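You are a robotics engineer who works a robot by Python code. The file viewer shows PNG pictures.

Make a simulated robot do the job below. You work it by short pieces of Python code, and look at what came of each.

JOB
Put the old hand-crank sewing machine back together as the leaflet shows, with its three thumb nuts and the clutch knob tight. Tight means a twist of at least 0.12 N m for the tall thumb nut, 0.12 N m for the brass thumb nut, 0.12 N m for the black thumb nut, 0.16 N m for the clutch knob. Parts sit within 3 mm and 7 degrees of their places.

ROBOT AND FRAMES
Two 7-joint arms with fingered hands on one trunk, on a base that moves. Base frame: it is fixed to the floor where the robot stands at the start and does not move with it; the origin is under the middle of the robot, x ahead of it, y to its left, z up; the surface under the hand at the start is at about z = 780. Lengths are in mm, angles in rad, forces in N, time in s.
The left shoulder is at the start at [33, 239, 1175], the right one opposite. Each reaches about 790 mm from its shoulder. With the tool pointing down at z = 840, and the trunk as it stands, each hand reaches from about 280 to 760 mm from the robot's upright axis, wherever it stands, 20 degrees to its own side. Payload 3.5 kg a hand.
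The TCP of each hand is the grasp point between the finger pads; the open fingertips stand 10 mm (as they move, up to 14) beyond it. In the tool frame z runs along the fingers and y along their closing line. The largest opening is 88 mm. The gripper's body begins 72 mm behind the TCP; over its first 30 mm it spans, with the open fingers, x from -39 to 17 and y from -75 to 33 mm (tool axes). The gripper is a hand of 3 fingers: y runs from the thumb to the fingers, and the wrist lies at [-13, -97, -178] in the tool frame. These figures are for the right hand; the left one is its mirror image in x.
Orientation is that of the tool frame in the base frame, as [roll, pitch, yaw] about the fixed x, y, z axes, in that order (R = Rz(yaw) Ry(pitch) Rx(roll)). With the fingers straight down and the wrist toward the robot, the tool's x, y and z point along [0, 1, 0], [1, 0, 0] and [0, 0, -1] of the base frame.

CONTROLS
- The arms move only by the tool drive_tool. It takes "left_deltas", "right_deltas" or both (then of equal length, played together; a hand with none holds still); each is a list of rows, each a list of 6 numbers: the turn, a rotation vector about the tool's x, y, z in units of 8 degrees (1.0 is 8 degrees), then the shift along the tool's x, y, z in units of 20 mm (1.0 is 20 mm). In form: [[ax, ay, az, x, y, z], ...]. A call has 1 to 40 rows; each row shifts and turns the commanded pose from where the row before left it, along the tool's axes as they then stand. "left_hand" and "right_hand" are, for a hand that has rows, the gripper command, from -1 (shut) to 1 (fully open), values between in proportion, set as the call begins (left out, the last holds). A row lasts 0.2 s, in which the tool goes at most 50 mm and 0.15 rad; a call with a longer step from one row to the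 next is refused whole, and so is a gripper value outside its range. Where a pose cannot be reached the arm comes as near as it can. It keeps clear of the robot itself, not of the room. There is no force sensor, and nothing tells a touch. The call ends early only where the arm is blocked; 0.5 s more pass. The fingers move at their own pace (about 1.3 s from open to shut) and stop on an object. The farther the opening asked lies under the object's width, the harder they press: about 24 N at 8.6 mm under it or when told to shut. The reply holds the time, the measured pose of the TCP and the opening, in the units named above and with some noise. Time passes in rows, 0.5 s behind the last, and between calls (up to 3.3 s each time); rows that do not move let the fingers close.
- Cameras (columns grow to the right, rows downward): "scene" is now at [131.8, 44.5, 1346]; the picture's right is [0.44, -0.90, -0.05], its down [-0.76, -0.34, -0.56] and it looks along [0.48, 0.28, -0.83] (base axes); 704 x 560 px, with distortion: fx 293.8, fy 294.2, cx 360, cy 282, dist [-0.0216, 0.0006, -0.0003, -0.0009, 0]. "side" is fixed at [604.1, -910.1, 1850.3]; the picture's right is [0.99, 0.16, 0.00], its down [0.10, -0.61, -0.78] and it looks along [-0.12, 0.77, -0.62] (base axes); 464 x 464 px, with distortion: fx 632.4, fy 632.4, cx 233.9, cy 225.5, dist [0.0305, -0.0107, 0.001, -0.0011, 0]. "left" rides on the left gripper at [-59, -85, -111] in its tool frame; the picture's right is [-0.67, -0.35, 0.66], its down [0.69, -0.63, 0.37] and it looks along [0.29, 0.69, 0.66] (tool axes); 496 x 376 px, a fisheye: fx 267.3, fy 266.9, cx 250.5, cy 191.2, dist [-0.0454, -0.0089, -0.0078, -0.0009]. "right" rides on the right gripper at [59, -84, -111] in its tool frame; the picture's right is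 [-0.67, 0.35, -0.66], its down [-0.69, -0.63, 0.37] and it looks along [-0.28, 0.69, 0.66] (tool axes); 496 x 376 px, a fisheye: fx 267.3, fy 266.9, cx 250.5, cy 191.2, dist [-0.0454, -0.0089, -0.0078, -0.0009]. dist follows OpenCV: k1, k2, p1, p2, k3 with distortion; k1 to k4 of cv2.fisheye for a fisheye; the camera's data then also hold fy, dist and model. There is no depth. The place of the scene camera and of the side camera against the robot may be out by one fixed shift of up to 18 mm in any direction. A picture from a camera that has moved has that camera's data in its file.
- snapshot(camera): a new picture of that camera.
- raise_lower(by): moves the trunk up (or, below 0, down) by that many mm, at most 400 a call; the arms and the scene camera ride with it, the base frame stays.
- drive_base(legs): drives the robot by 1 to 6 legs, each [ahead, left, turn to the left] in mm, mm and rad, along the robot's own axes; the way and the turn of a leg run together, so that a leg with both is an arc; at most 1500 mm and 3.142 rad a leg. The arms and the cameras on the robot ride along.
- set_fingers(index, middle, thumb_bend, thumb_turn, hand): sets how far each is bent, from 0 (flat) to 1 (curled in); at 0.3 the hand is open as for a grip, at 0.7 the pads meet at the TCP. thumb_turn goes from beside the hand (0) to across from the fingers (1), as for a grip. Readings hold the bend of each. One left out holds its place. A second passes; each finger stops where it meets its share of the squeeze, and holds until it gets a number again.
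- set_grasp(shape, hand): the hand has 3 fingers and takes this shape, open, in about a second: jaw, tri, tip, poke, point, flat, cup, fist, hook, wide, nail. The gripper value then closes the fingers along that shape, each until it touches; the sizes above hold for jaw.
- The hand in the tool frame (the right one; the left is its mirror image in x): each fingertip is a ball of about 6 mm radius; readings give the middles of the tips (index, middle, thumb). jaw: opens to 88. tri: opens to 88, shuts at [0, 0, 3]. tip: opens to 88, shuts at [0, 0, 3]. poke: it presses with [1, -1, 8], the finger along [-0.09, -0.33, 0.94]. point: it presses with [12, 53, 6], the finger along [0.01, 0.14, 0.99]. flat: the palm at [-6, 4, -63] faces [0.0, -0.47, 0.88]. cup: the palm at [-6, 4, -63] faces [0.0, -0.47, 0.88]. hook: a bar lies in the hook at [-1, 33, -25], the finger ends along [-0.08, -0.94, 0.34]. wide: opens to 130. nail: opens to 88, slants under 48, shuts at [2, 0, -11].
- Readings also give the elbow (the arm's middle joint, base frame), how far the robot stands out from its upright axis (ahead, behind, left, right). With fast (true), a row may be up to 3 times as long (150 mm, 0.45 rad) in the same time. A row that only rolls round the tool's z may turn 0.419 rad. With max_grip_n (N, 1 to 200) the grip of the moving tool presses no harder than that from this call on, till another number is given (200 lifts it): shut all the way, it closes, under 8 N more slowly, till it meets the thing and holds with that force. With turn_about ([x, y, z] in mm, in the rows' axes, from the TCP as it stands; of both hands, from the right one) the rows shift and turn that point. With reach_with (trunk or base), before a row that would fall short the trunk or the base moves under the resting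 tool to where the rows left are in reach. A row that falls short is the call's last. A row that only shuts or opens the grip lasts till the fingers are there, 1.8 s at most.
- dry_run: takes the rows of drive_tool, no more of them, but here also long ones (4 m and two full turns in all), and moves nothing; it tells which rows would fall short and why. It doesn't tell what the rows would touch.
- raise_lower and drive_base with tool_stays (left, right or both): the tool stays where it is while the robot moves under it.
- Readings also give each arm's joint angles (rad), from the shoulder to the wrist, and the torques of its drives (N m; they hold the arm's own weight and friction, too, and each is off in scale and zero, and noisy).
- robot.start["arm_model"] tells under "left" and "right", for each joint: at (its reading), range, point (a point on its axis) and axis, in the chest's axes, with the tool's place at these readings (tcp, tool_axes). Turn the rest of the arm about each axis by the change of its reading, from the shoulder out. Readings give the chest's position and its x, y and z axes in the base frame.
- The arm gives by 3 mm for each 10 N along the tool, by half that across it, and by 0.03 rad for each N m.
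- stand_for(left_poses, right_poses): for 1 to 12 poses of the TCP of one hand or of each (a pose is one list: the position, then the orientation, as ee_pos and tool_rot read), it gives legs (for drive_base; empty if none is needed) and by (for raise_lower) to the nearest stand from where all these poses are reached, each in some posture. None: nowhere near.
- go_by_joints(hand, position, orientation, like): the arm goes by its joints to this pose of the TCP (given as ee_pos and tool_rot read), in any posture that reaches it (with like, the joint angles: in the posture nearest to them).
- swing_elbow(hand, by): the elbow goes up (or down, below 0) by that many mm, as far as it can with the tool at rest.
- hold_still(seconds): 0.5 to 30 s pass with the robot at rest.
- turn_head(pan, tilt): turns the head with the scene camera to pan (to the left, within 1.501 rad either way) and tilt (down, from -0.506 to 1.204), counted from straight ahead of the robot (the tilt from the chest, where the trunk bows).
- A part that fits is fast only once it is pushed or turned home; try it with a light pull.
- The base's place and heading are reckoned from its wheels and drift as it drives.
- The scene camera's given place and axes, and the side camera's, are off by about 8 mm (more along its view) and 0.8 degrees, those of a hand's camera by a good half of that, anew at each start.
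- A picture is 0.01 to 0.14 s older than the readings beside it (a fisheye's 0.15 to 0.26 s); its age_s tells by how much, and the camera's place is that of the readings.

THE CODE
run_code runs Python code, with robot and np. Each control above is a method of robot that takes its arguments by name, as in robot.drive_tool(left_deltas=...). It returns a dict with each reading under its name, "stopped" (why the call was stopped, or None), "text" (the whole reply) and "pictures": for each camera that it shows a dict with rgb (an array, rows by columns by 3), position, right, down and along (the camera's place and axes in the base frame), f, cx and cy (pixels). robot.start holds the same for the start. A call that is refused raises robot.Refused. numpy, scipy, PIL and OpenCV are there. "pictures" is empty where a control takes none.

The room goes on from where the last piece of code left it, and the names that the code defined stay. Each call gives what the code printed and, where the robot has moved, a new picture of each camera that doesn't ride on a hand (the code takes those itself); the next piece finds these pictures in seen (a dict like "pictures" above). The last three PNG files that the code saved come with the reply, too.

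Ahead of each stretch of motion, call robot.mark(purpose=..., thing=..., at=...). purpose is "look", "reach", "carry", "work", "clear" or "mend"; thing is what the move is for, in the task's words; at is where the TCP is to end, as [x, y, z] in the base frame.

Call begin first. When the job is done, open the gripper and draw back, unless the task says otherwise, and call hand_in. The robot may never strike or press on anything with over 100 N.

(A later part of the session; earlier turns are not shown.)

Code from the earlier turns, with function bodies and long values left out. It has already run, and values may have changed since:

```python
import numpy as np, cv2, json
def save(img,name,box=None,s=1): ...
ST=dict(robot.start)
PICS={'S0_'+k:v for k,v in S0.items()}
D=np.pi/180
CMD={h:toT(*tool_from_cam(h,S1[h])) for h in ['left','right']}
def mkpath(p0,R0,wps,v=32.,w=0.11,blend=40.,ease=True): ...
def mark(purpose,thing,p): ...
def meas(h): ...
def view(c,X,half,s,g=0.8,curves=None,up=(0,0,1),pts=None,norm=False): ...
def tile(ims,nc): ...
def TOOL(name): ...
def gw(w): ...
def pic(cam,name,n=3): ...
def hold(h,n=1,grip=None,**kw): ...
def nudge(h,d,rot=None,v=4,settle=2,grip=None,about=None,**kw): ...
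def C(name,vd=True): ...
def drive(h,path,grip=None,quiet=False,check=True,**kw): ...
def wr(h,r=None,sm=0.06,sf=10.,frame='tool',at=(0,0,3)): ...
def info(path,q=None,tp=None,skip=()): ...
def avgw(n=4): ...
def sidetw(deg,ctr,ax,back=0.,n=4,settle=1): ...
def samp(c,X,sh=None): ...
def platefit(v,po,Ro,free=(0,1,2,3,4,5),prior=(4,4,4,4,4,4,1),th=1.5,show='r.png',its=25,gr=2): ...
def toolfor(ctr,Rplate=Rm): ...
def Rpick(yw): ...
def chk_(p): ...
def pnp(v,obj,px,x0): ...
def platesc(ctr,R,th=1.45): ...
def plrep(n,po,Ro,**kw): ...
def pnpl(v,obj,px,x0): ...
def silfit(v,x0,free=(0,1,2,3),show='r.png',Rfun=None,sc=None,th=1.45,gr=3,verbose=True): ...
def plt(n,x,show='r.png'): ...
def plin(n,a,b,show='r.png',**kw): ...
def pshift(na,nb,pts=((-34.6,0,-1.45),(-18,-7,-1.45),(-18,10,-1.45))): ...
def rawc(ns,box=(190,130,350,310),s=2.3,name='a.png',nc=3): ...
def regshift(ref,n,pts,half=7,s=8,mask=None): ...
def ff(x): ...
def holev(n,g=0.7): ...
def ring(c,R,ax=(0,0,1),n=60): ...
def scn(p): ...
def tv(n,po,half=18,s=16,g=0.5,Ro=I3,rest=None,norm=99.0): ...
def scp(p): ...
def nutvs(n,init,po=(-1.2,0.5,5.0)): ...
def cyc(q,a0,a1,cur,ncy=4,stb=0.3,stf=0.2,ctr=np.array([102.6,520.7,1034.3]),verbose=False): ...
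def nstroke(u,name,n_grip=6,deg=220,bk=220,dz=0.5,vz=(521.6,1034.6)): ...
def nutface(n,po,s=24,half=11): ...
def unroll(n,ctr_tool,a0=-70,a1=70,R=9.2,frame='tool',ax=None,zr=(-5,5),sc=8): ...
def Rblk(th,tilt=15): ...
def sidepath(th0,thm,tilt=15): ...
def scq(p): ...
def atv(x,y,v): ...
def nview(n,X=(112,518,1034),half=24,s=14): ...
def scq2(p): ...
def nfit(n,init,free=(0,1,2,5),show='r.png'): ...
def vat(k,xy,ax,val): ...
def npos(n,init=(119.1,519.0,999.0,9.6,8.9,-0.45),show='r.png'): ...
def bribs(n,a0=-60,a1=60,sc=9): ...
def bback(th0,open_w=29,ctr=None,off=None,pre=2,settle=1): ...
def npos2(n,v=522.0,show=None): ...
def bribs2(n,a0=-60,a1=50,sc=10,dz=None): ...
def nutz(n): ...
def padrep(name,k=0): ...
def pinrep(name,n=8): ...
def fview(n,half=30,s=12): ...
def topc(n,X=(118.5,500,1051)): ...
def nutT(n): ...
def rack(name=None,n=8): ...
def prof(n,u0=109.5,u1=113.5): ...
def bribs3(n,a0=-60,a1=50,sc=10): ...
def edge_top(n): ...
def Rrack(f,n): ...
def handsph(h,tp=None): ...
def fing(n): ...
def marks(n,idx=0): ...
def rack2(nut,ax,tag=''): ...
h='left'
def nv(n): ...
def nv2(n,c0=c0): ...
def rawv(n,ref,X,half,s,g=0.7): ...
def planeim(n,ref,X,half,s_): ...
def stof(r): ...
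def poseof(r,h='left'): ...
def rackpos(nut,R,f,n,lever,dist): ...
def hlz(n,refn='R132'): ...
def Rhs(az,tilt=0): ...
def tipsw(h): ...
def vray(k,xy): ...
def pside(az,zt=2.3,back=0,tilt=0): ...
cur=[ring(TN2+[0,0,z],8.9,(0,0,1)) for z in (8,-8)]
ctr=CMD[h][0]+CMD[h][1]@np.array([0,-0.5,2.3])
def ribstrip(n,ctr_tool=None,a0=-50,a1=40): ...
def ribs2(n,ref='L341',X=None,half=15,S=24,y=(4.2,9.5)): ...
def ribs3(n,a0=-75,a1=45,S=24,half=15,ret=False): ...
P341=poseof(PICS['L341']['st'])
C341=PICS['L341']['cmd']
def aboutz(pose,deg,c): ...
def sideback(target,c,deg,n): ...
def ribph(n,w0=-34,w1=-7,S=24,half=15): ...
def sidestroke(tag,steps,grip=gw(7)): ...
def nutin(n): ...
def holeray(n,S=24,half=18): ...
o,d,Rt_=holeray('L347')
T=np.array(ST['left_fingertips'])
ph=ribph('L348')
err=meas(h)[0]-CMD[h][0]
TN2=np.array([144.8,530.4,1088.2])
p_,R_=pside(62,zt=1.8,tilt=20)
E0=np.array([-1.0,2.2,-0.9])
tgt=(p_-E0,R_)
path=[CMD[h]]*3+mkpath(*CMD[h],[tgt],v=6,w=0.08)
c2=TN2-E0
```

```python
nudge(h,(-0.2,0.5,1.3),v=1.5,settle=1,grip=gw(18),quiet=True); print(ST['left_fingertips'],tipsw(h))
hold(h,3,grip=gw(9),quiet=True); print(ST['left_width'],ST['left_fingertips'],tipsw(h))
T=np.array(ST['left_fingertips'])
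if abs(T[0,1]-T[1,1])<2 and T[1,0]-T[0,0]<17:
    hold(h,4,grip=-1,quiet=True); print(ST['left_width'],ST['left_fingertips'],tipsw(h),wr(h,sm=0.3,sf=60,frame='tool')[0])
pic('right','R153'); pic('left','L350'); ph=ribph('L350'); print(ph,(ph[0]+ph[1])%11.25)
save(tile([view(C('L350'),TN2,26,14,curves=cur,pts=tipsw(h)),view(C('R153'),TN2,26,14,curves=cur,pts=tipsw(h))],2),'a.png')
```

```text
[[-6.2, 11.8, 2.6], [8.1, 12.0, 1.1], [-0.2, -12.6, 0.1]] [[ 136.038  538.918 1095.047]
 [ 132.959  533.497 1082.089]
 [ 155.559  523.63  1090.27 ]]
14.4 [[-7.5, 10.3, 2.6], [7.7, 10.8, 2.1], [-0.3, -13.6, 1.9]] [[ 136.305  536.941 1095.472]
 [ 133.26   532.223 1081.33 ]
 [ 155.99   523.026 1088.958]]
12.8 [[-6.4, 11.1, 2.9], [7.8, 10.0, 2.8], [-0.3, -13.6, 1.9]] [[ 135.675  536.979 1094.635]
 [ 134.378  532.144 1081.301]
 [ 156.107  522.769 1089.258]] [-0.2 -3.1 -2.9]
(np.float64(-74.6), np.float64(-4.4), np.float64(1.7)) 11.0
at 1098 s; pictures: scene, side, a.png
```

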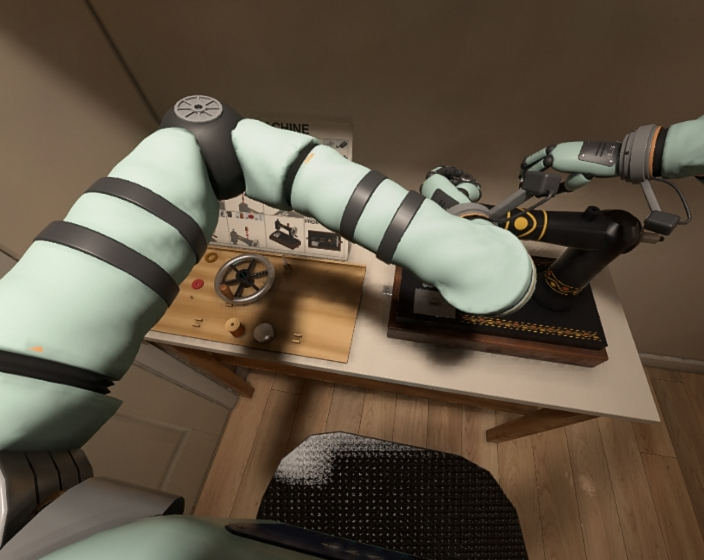

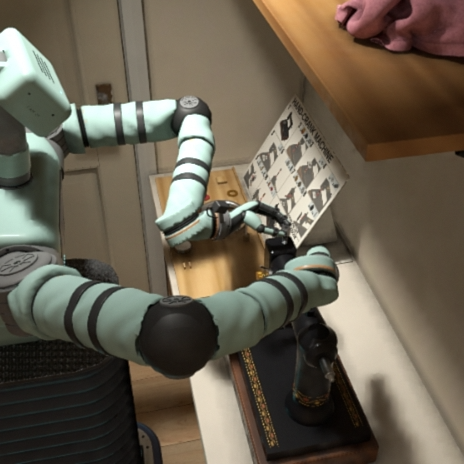

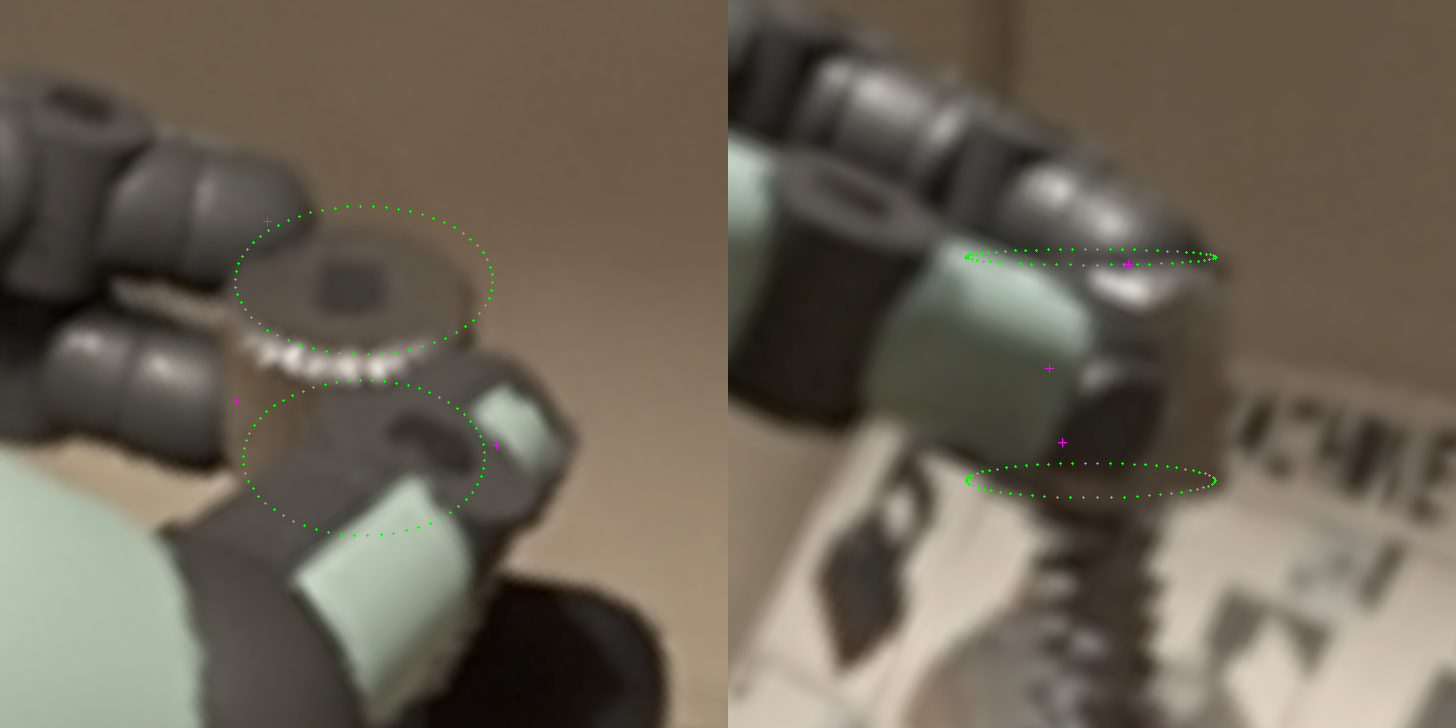

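```python
ctr=CMD[h][0]+CMD[h][1]@np.array([0,-1.2,2.0]); nmL=['L350']; C350=CMD[h]
for k in range(8):
    sidetw(4,ctr,(0,0,-1),n=1,settle=0)
    T=np.array(ST['left_fingertips']); n='L351_%d'%k; pic('left',n); nmL.append(n); ph=ribph(n,-45,-20)
    print(k,ST['left_width'],T.tolist(),wr(h,sm=0.3,sf=60,frame='tool')[0],ph,'abs %.1f'%((ph[0]+ph[1])%11.25))
    if abs(T[0,1]-T[1,1])>3.5 or T[1,0]-T[0,0]>18 or abs(T[2,0])>3.5: print('grip odd'); break
def rim3(n,a0=-80,a1=40,S=24,half=15):
    c=C(n); X=TN2+[0,0,8]; o,d,Rt_=holeray(n); pt=TOOL(n)[0]; Xc=pt+Rt_@(o+d*np.linalg.norm(X-c['position'])); a=Xc-c['position']; az=np.degrees(np.arctan2(-a[1],-a[0]))
    an=(np.arange(a0,a1,0.1)-70)*D; zz=np.arange(1.5,-5,-1/14.); cf=dict(c); cf['rgb']=c['rgb'].astype(np.float32)
    P=Xc+np.stack(np.broadcast_arrays(8.6*np.cos(an)[None],8.6*np.sin(an)[None],zz[:,None]),-1); s=samp(cf,P).mean(2)
    s=(s/cv2.GaussianBlur(s,(0,0),sigmaX=50,sigmaY=1)-1)*600+128; o=np.repeat(np.clip(s,0,255).astype(np.uint8)[...,None],3,2).copy()
    for a_ in range(0,1200,100): cv2.line(o,(a_,0),(a_,6),(0,255,255),1)
    xa=int((az+70-a0)*10); cv2.line(o,(xa,0),(xa,20),(255,0,255),2)
    cv2.putText(o,'%s %.1f'%(n,az),(2,20),0,.5,(255,0,0),1); o[-1]=0; return o
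save(np.vstack([rim3(n) for n in ['L349']+nmL]),'a.png',s=1.3)
save(tile([rawv(n,'L350',TN2+[0,0,3],15,12) for n in nmL],5),'b.png')
```

```text
0 12.7 [[-5.6, 11.2, 2.4], [7.8, 10.0, 2.8], [-0.3, -13.6, 1.9]] [-1.  -2.4 -3.7] (np.float64(-77.9), np.float64(-3.3), np.float64(1.6)) abs 8.8
1 12.3 [[-5.6, 11.2, 2.4], [7.8, 10.0, 2.8], [-0.3, -13.6, 1.9]] [-0.5  0.2 -4.1] (np.float64(-81.9), np.float64(-0.9), np.float64(2.2)) abs 7.2
2 12.2 [[-5.6, 11.2, 2.4], [7.8, 10.0, 2.8], [-0.3, -13.6, 1.9]] [-1.  -2.8 -2.6] (np.float64(-86.1), np.float64(1.7), np.float64(1.7)) abs 5.6
3 12.4 [[-5.6, 11.2, 2.4], [7.8, 10.0, 2.8], [-0.3, -13.6, 1.9]] [-0.3 -1.8 -4.5] (np.float64(-89.7), np.float64(2.9), np.float64(1.3)) abs 3.2
4 12.3 [[-6.2, 9.4, 2.5], [7.8, 10.0, 2.8], [-0.3, -13.6, 1.9]] [-0.6 -2.5 -2.6] (np.float64(-94.1), np.float64(4.1), np.float64(1.4)) abs 0.0
5 12.3 [[-6.2, 9.4, 2.5], [7.8, 10.0, 2.8], [-0.3, -13.6, 1.9]] [-1.1 -1.9 -4.2] (np.float64(-98.3), np.float64(-5.1), np.float64(1.3)) abs 9.1
6 12.3 [[-6.2, 9.4, 2.5], [7.8, 10.0, 2.8], [-0.3, -13.6, 1.9]] [-1.  -1.7 -2.3] (np.float64(-102.5), np.float64(-4.3), np.float64(1.3)) abs 5.7
7 11.3 [[-7.5, 10.4, 3.1], [7.8, 10.0, 2.8], [-0.3, -13.6, 1.9]] [-0.6 -1.4 -4.4] (np.float64(-105.6), np.float64(-3.7), np.float64(1.0)) abs 3.2
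at 1103 s; pictures: scene, side, a.png, b.png
```

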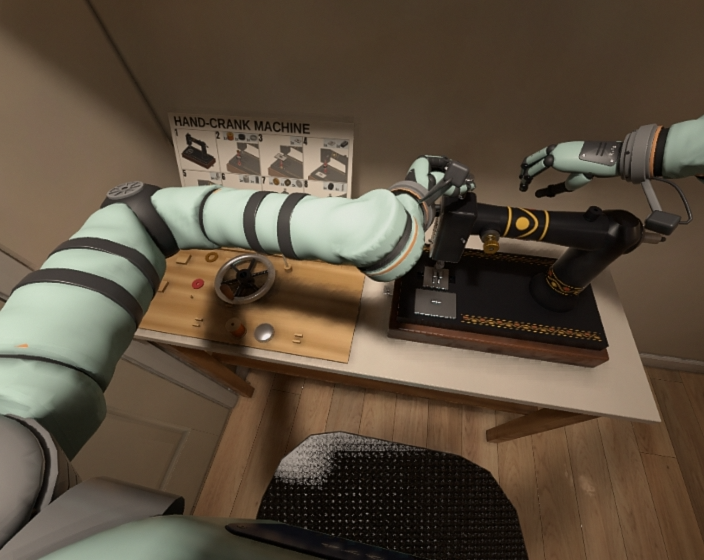

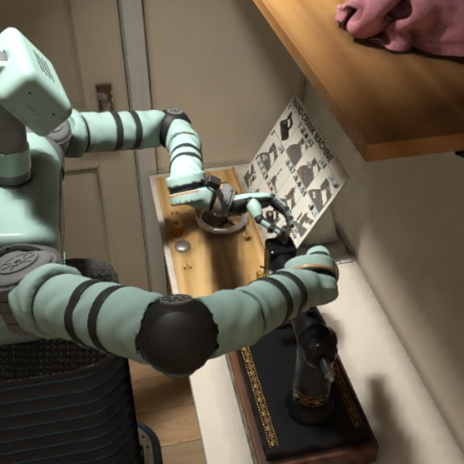

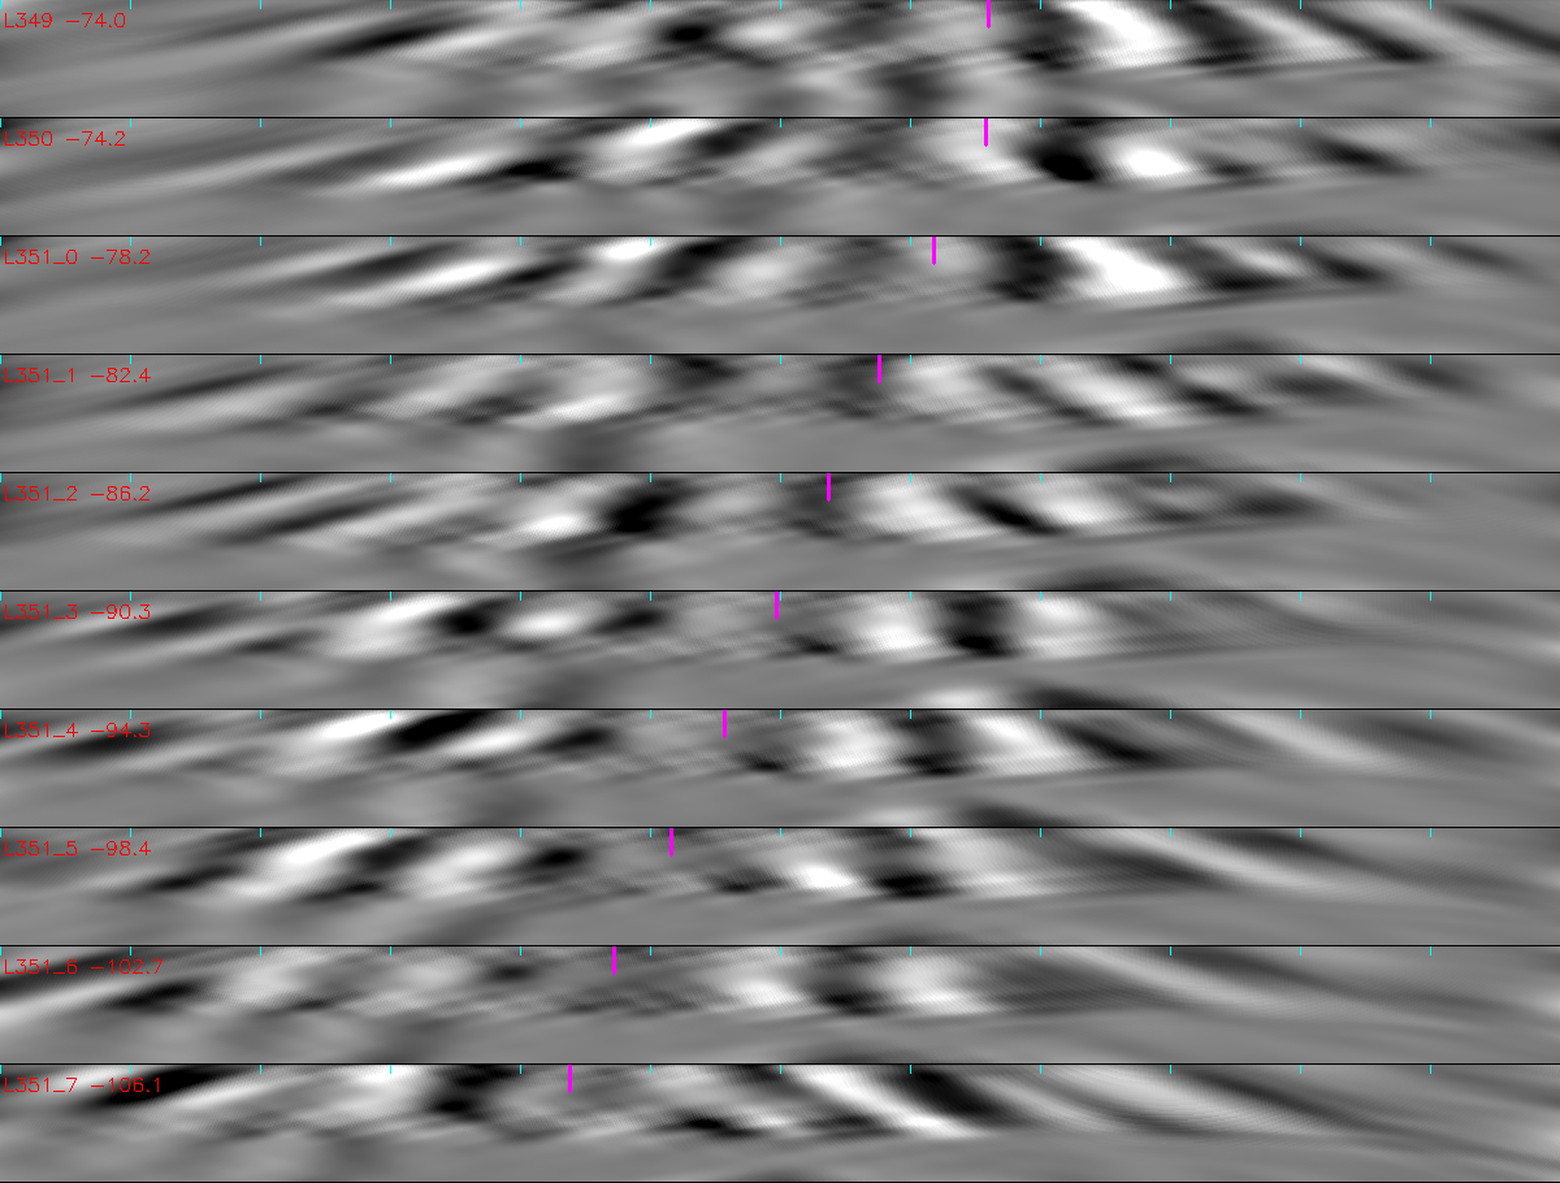

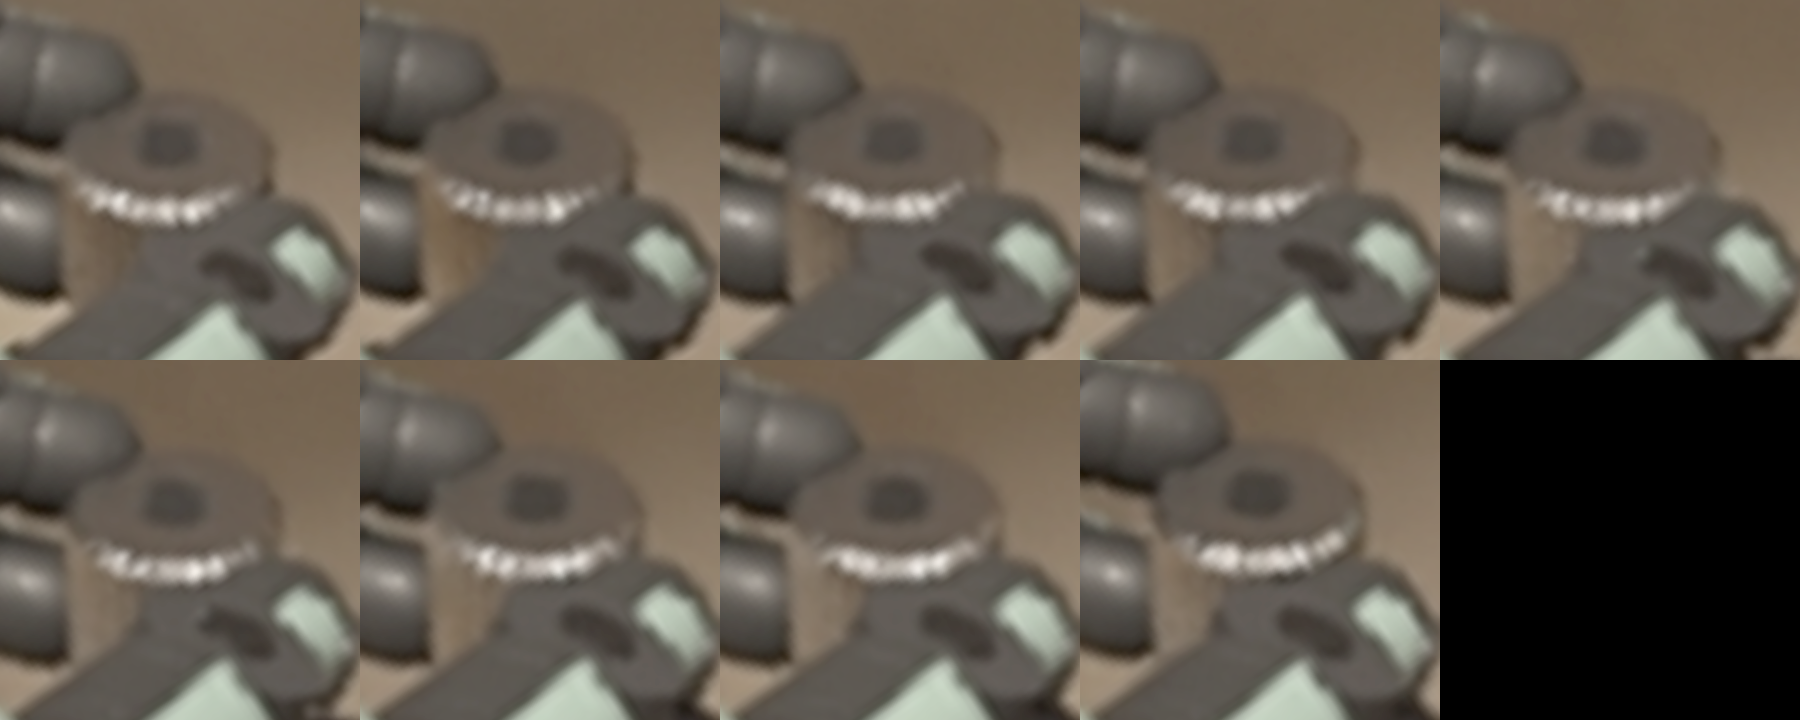

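```python
P350=poseof(PICS['L350']['st'])
path=[CMD[h]]*3+[aboutz(C350,-32*(1-k/5),ctr) for k in range(1,6)]+[C350]*2
drive(h,path,grip=gw(25),quiet=True)
print('back',meas(h)[0]-P350[0],ST['left_fingertips'],tipsw(h))
pic('left','L352'); pic('right','R154')
for n in ('L347','L349','L352'): ph=ribph(n); print(n,ph,(ph[0]+ph[1])%11.25)
save(tile([view(C('L352'),TN2,26,14,curves=cur,pts=tipsw(h)),view(C('R154'),TN2,26,14,curves=cur,pts=tipsw(h))],2),'a.png')
```

```text
back [-0.375  0.995 -0.8  ] [[-7.3, 18.8, 2.6], [7.4, 19.0, 3.0], [0.1, -19.8, 3.3]] [[ 128.442  541.599 1094.618]
 [ 126.221  537.549 1080.656]
 [ 161.786  521.944 1087.757]]
L347 (np.float64(-79.7), np.float64(-0.4), np.float64(5.7)) 9.899999999999991
L349 (np.float64(-74.3), np.float64(-4.6), np.float64(6.1)) 11.100000000000009
L352 (np.float64(-73.8), np.float64(-1.9), np.float64(6.2)) 3.049999999999997
at 1106 s; pictures: scene, side, a.png
```

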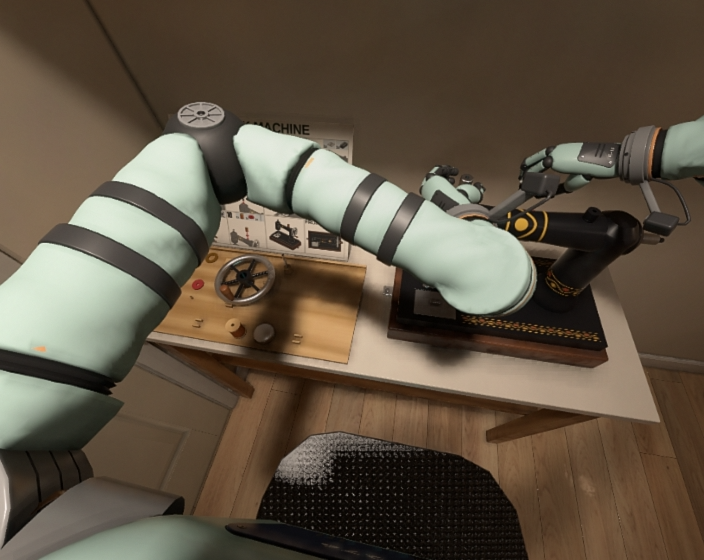

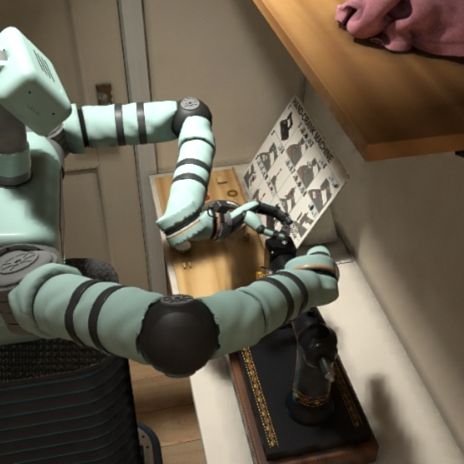

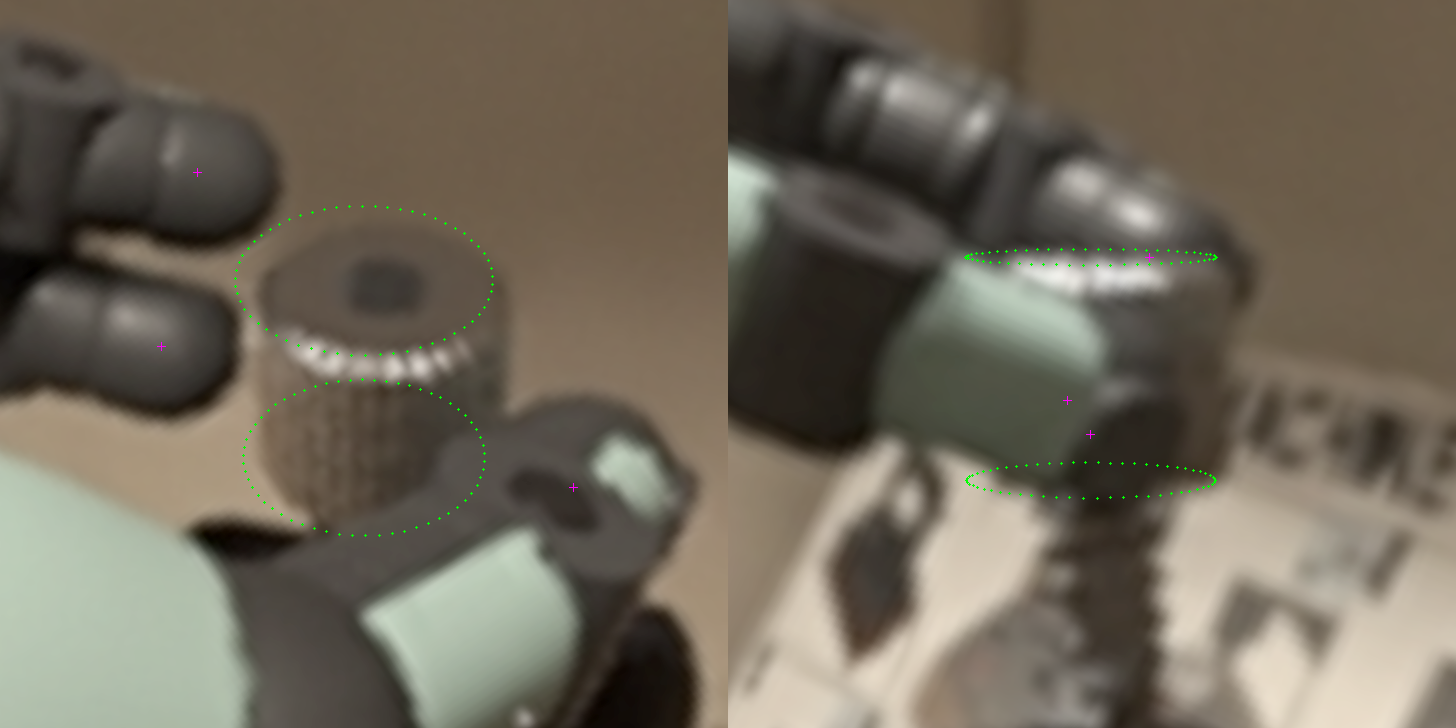

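```python
hold(h,5,grip=gw(9),quiet=True); print(ST['left_width'],ST['left_fingertips'],tipsw(h))
T=np.array(ST['left_fingertips'])
if abs(T[0,1]-T[1,1])<2.5 and T[1,0]-T[0,0]<17:
    hold(h,3,grip=-1,quiet=True); pic('left','L353'); nmL=['L353']; ph=ribph('L353',-45,-20); print(ST['left_width'],ST['left_fingertips'],ph,'abs %.1f'%((ph[0]+ph[1])%11.25))
    for k in range(8):
        sidetw(4,ctr,(0,0,-1),n=1,settle=0)
        T=np.array(ST['left_fingertips']); n='L354_%d'%k; pic('left',n); nmL.append(n); ph=ribph(n,-45,-20)
        print(k,ST['left_width'],T.tolist(),wr(h,sm=0.3,sf=60,frame='tool')[0],ph,'abs %.1f'%((ph[0]+ph[1])%11.25))
        if abs(T[0,1]-T[1,1])>3.5 or T[1,0]-T[0,0]>18 or abs(T[2,0])>3.5: print('grip odd'); break
    save(np.vstack([rim3(n) for n in ['L352']+nmL]),'a.png',s=1.3)
    save(tile([rawv(n,'L350',TN2+[0,0,3],15,12) for n in nmL],5),'b.png')
```

```text
13.6 [[-6.2, 12.2, 3.3], [7.2, 12.4, 1.1], [-0.3, -13.1, 2.3]] [[ 134.758  539.01  1093.715]
 [ 131.548  533.202 1081.865]
 [ 155.756  524.526 1088.695]]
11.9 [[-8.5, 10.8, 2.0], [7.1, 11.2, 2.9], [0.1, -13.1, 2.9]] (np.float64(-73.1), np.float64(-3.2), np.float64(2.2)) abs 2.5
0 11.2 [[-8.5, 10.8, 2.0], [7.1, 11.2, 2.9], [-1.9, -12.3, 3.4]] [ 1.2 -3.3  2.8] (np.float64(-77.2), np.float64(-0.9), np.float64(2.3)) abs 0.6
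1 11.1 [[-7.7, 10.1, 2.3], [6.8, 9.5, 1.6], [-1.9, -12.3, 3.4]] [ 0.6 -4.3  2.9] (np.float64(-81.7), np.float64(1.9), np.float64(2.8)) abs 10.2
2 11.8 [[-7.7, 10.1, 2.3], [8.0, 9.9, 1.0], [-2.0, -13.2, 2.9]] [-0.2 -2.7  2.1] (np.float64(-85.0), np.float64(-4.8), np.float64(2.7)) abs 0.2
3 11.9 [[-7.7, 10.1, 2.3], [8.0, 9.9, 1.0], [-2.0, -13.2, 2.9]] [-2.5 -1.3  1.5] (np.float64(-88.7), np.float64(-0.5), np.float64(2.7)) abs 0.8
4 11.5 [[-7.7, 10.1, 2.3], [6.9, 10.1, 0.7], [-2.0, -13.2, 2.9]] [-0.4 -1.5  3.5] (np.float64(-93.1), np.float64(3.3), np.float64(2.1)) abs 0.2
5 11.4 [[-7.7, 10.1, 2.3], [6.9, 10.1, 0.7], [-2.0, -13.2, 2.9]] [-1.  -2.1  3.8] (np.float64(-96.5), np.float64(3.7), np.float64(2.0)) abs 8.5
6 11.2 [[-6.9, 9.9, 1.8], [6.6, 10.9, 1.7], [-1.1, -12.0, 2.6]] [-1.9 -2.   4.9] (np.float64(-101.4), np.float64(-2.7), np.float64(2.8)) abs 8.4
7 10.9 [[-7.3, 10.0, 1.7], [7.1, 11.8, 2.9], [-1.0, -11.2, 2.1]] [-4.8 -4.9  8. ] (np.float64(-103.8), np.float64(-0.2), np.float64(2.3)) abs 8.5
at 1114 s; pictures: scene, side, a.png, b.png
```

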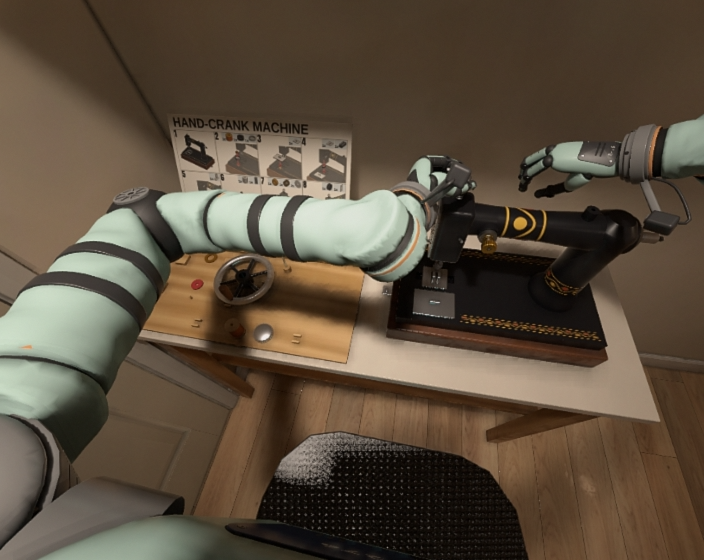

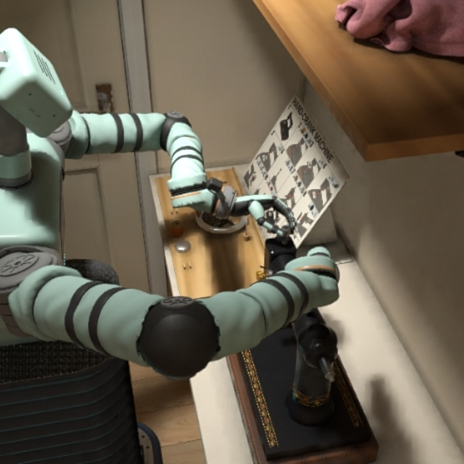

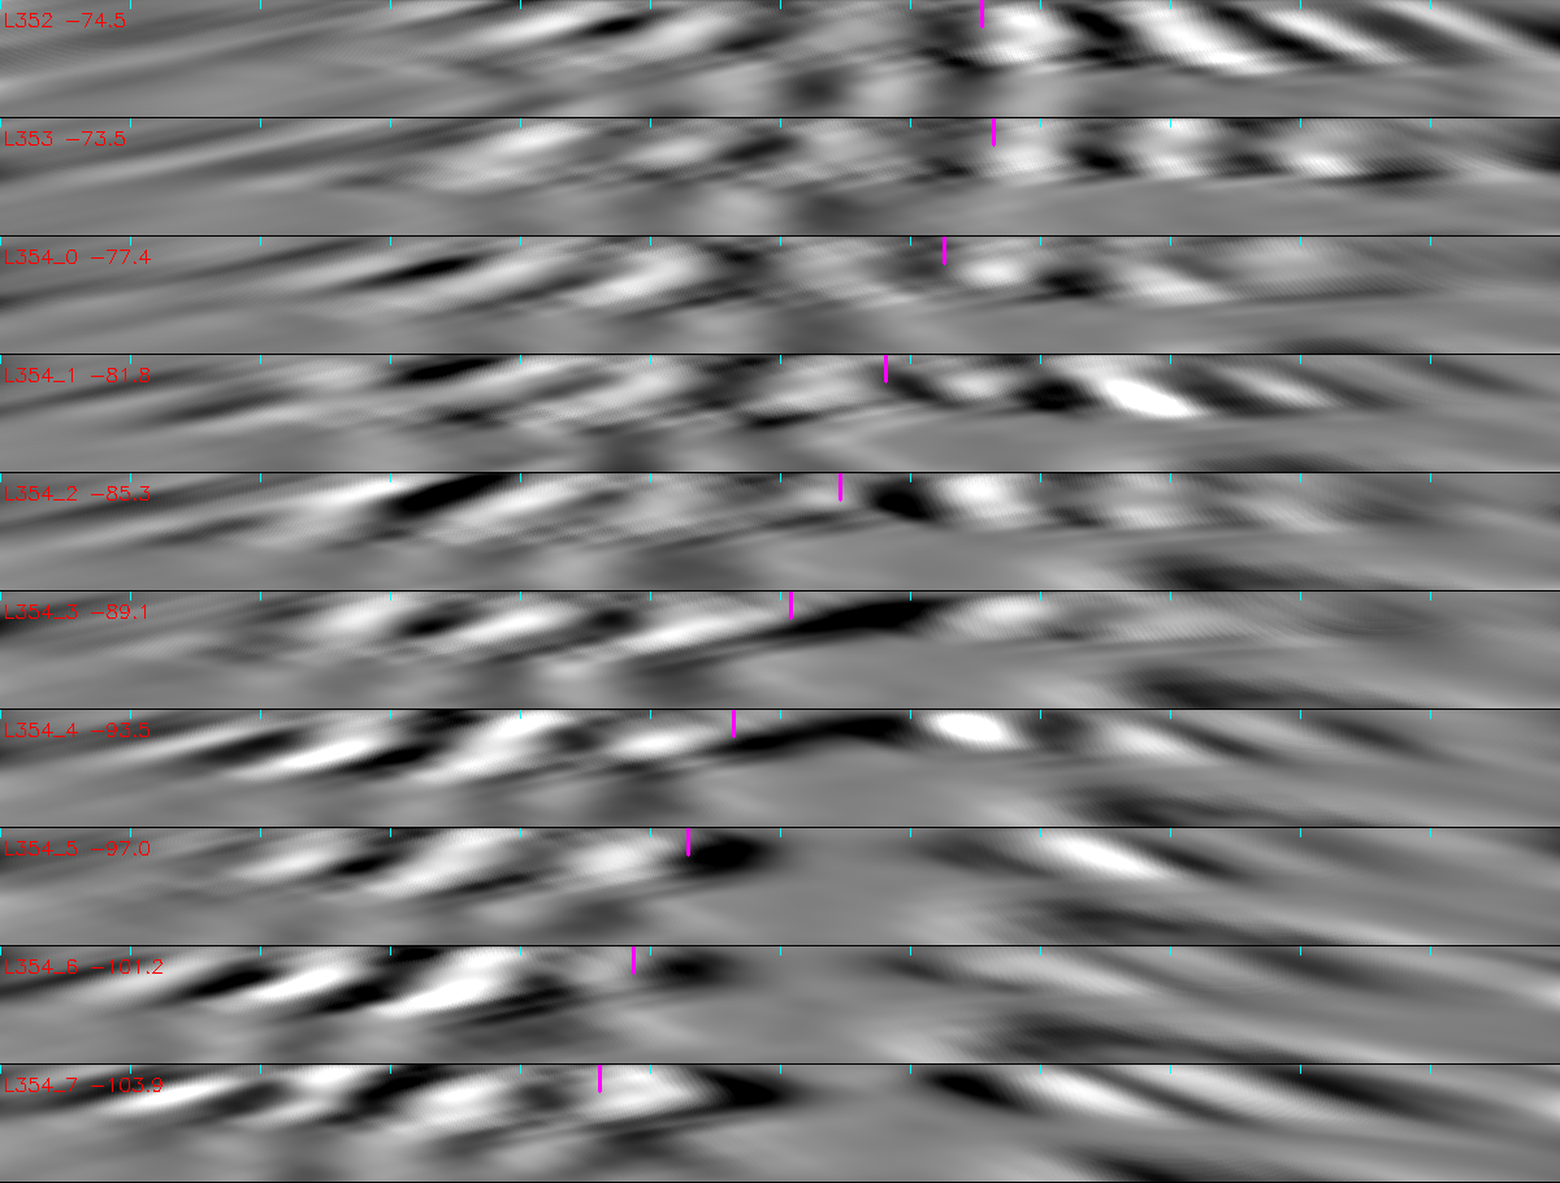

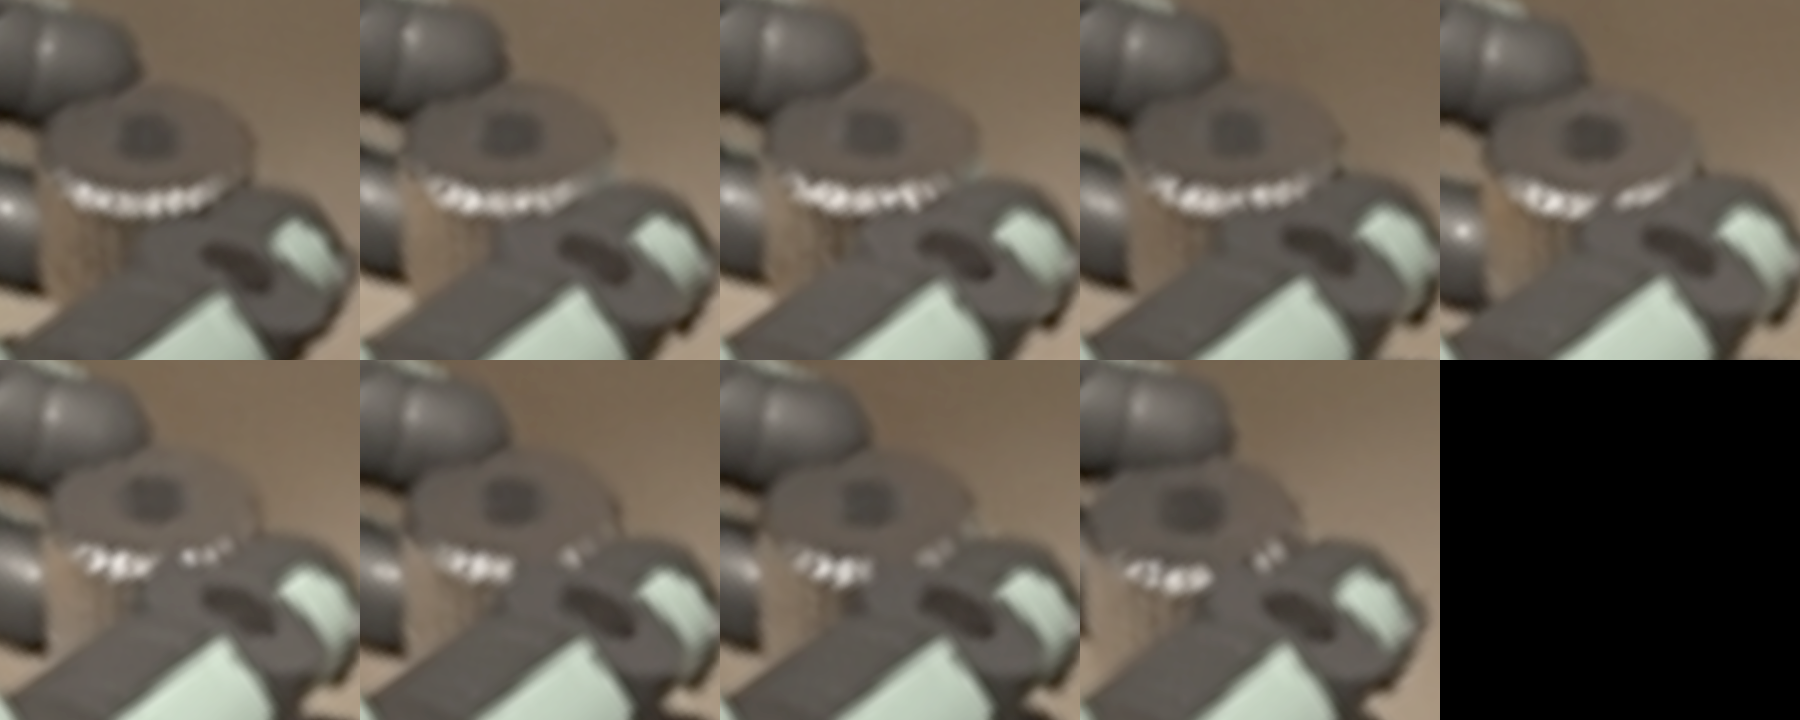

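```python
zt=CMD[h][1][:,2].copy(); zt[2]=0; zt/=np.linalg.norm(zt); pm0=meas(h)[0].copy()
def nutz(n):
    o,d,Rt_=holeray(n); T=np.array(PICS[n]['st']['left_fingertips']); P=o+d*(-0.8-o[1])/d[1]; return (P-8*Rt_[2]).round(1)
x0=nutz('L354_7'); print(x0,wr(h,sm=0.15,sf=60,frame='table')[0]@zt)
mark('work','tall thumb nut',CMD[h][0]-zt*8)
nmP=['L354_7']
for k in range(6):
    nudge(h,-zt*1.6,v=4,settle=0,quiet=True); n='L355_%d'%k; pic('left',n); nmP.append(n)
    F=wr(h,sm=0.15,sf=60,frame='table')[0]; x=nutz(n); mv=(pm0-meas(h)[0])@zt; print(k,'F',F,'%.1f'%(F@zt),'moved %.1f'%mv,'nut',x,ST['left_width'],ST['left_fingertips'])
    if F@zt>19.5 or x[2]-x0[2]>2.0 or mv>3.2: break
save(tile([rawv(n,'L350',TN2+[0,0,3],15,12) for n in nmP],4),'b.png')
```

```text
[ 1.1 -0.8 -2.5] 8.340638795573723
0 F [10.4  2.9  2.4] 10.5 moved 0.2 nut [ 1.2 -0.8 -2.2] 10.8 [[-7.3, 10.0, 1.7], [7.1, 11.8, 2.9], [-1.0, -11.2, 2.1]]
1 F [13.2  5.4  2.5] 14.1 moved 0.2 nut [ 0.7 -0.8 -2. ] 10.7 [[-7.3, 10.0, 1.7], [7.4, 11.9, 3.5], [-0.7, -10.6, 1.9]]
2 F [10.2  1.5  1.1] 9.6 moved 1.7 nut [ 0.2 -0.8 -1.8] 9.9 [[-8.2, 11.2, 2.3], [7.4, 11.9, 3.5], [0.2, -10.2, 2.2]]
3 F [14.4  4.3  1.5] 14.6 moved 4.7 nut [ 0.2 -0.8 -0.7] 9.6 [[-8.2, 11.2, 2.3], [6.4, 13.4, 2.9], [0.2, -10.2, 2.2]]
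at 1116 s; pictures: scene, side, b.png
```

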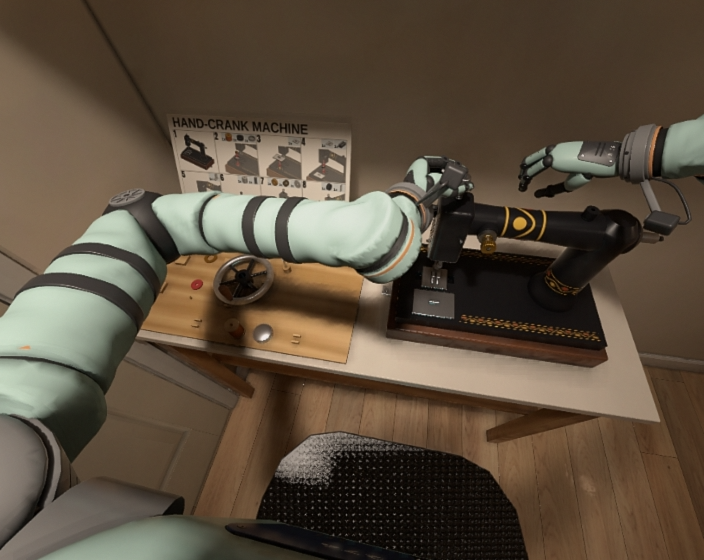

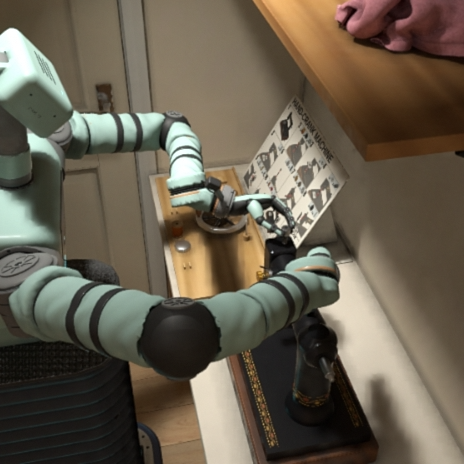

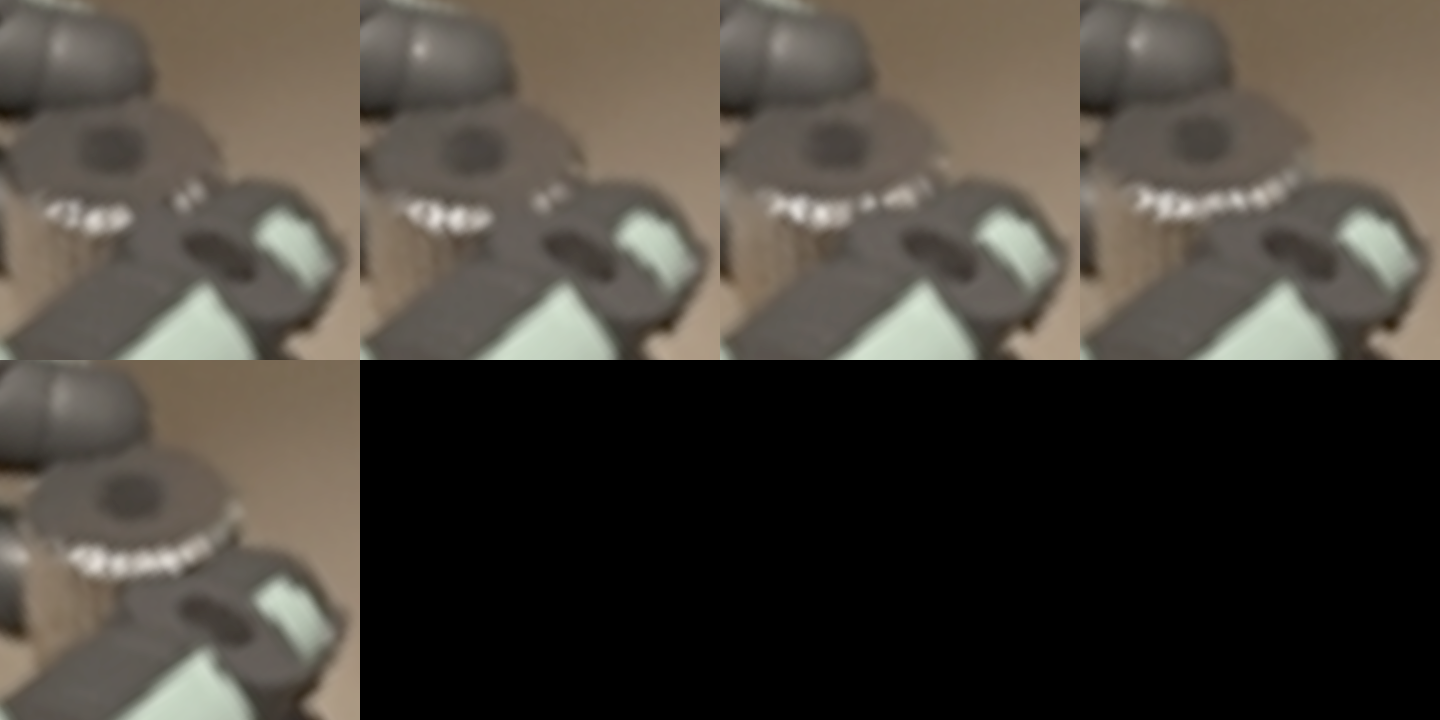

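```python
p_,R_=pside(62,zt=2.5,tilt=12); E0=np.array([-2.4,1.9,-2.0]); tgt=(p_-E0+[0,0,0.3],R_); c2=TN2-E0
back0=aboutz(tgt,-32,c2)
path=[CMD[h]]*3+mkpath(*CMD[h],[aboutz(tgt,-24,c2),aboutz(tgt,-16,c2),aboutz(tgt,-8,c2),tgt],v=10,w=0.12,ease=False)
info(path+[aboutz(tgt,-a,c2) for a in range(2,53,2)])
mark('work','tall thumb nut',tgt[0])
drive(h,path+[tgt]*2,grip=gw(26),quiet=True)
print(meas(h)[0]-CMD[h][0],ST['left_fingertips'],tipsw(h))
pic('left','L356'); pic('right','R155'); ph=ribph('L356'); print(ph,(ph[0]+ph[1])%11.25)
save(tile([view(C('L356'),TN2,26,14,curves=cur,pts=tipsw(h)),view(C('R155'),TN2,26,14,curves=cur,pts=tipsw(h))],2),'a.png')
```

```text
35 ok True [ 1.43  0.94 -1.4   2.1   2.83  0.83 -0.25] mg 0.03 (row 30, q5) min|q6| 0.83 elb [-288.  345. 1172.]
[-0.98   1.564 -2.367] [[-6.8, 19.1, 3.3], [6.3, 19.9, 3.0], [-0.5, -19.5, 1.8]] [[ 130.303  540.984 1094.547]
 [ 128.348  538.663 1081.775]
 [ 163.19   520.457 1089.164]]
(np.float64(-77.1), np.float64(-2.0), np.float64(4.8)) 10.900000000000006
at 1119 s; pictures: scene, side, a.png
```

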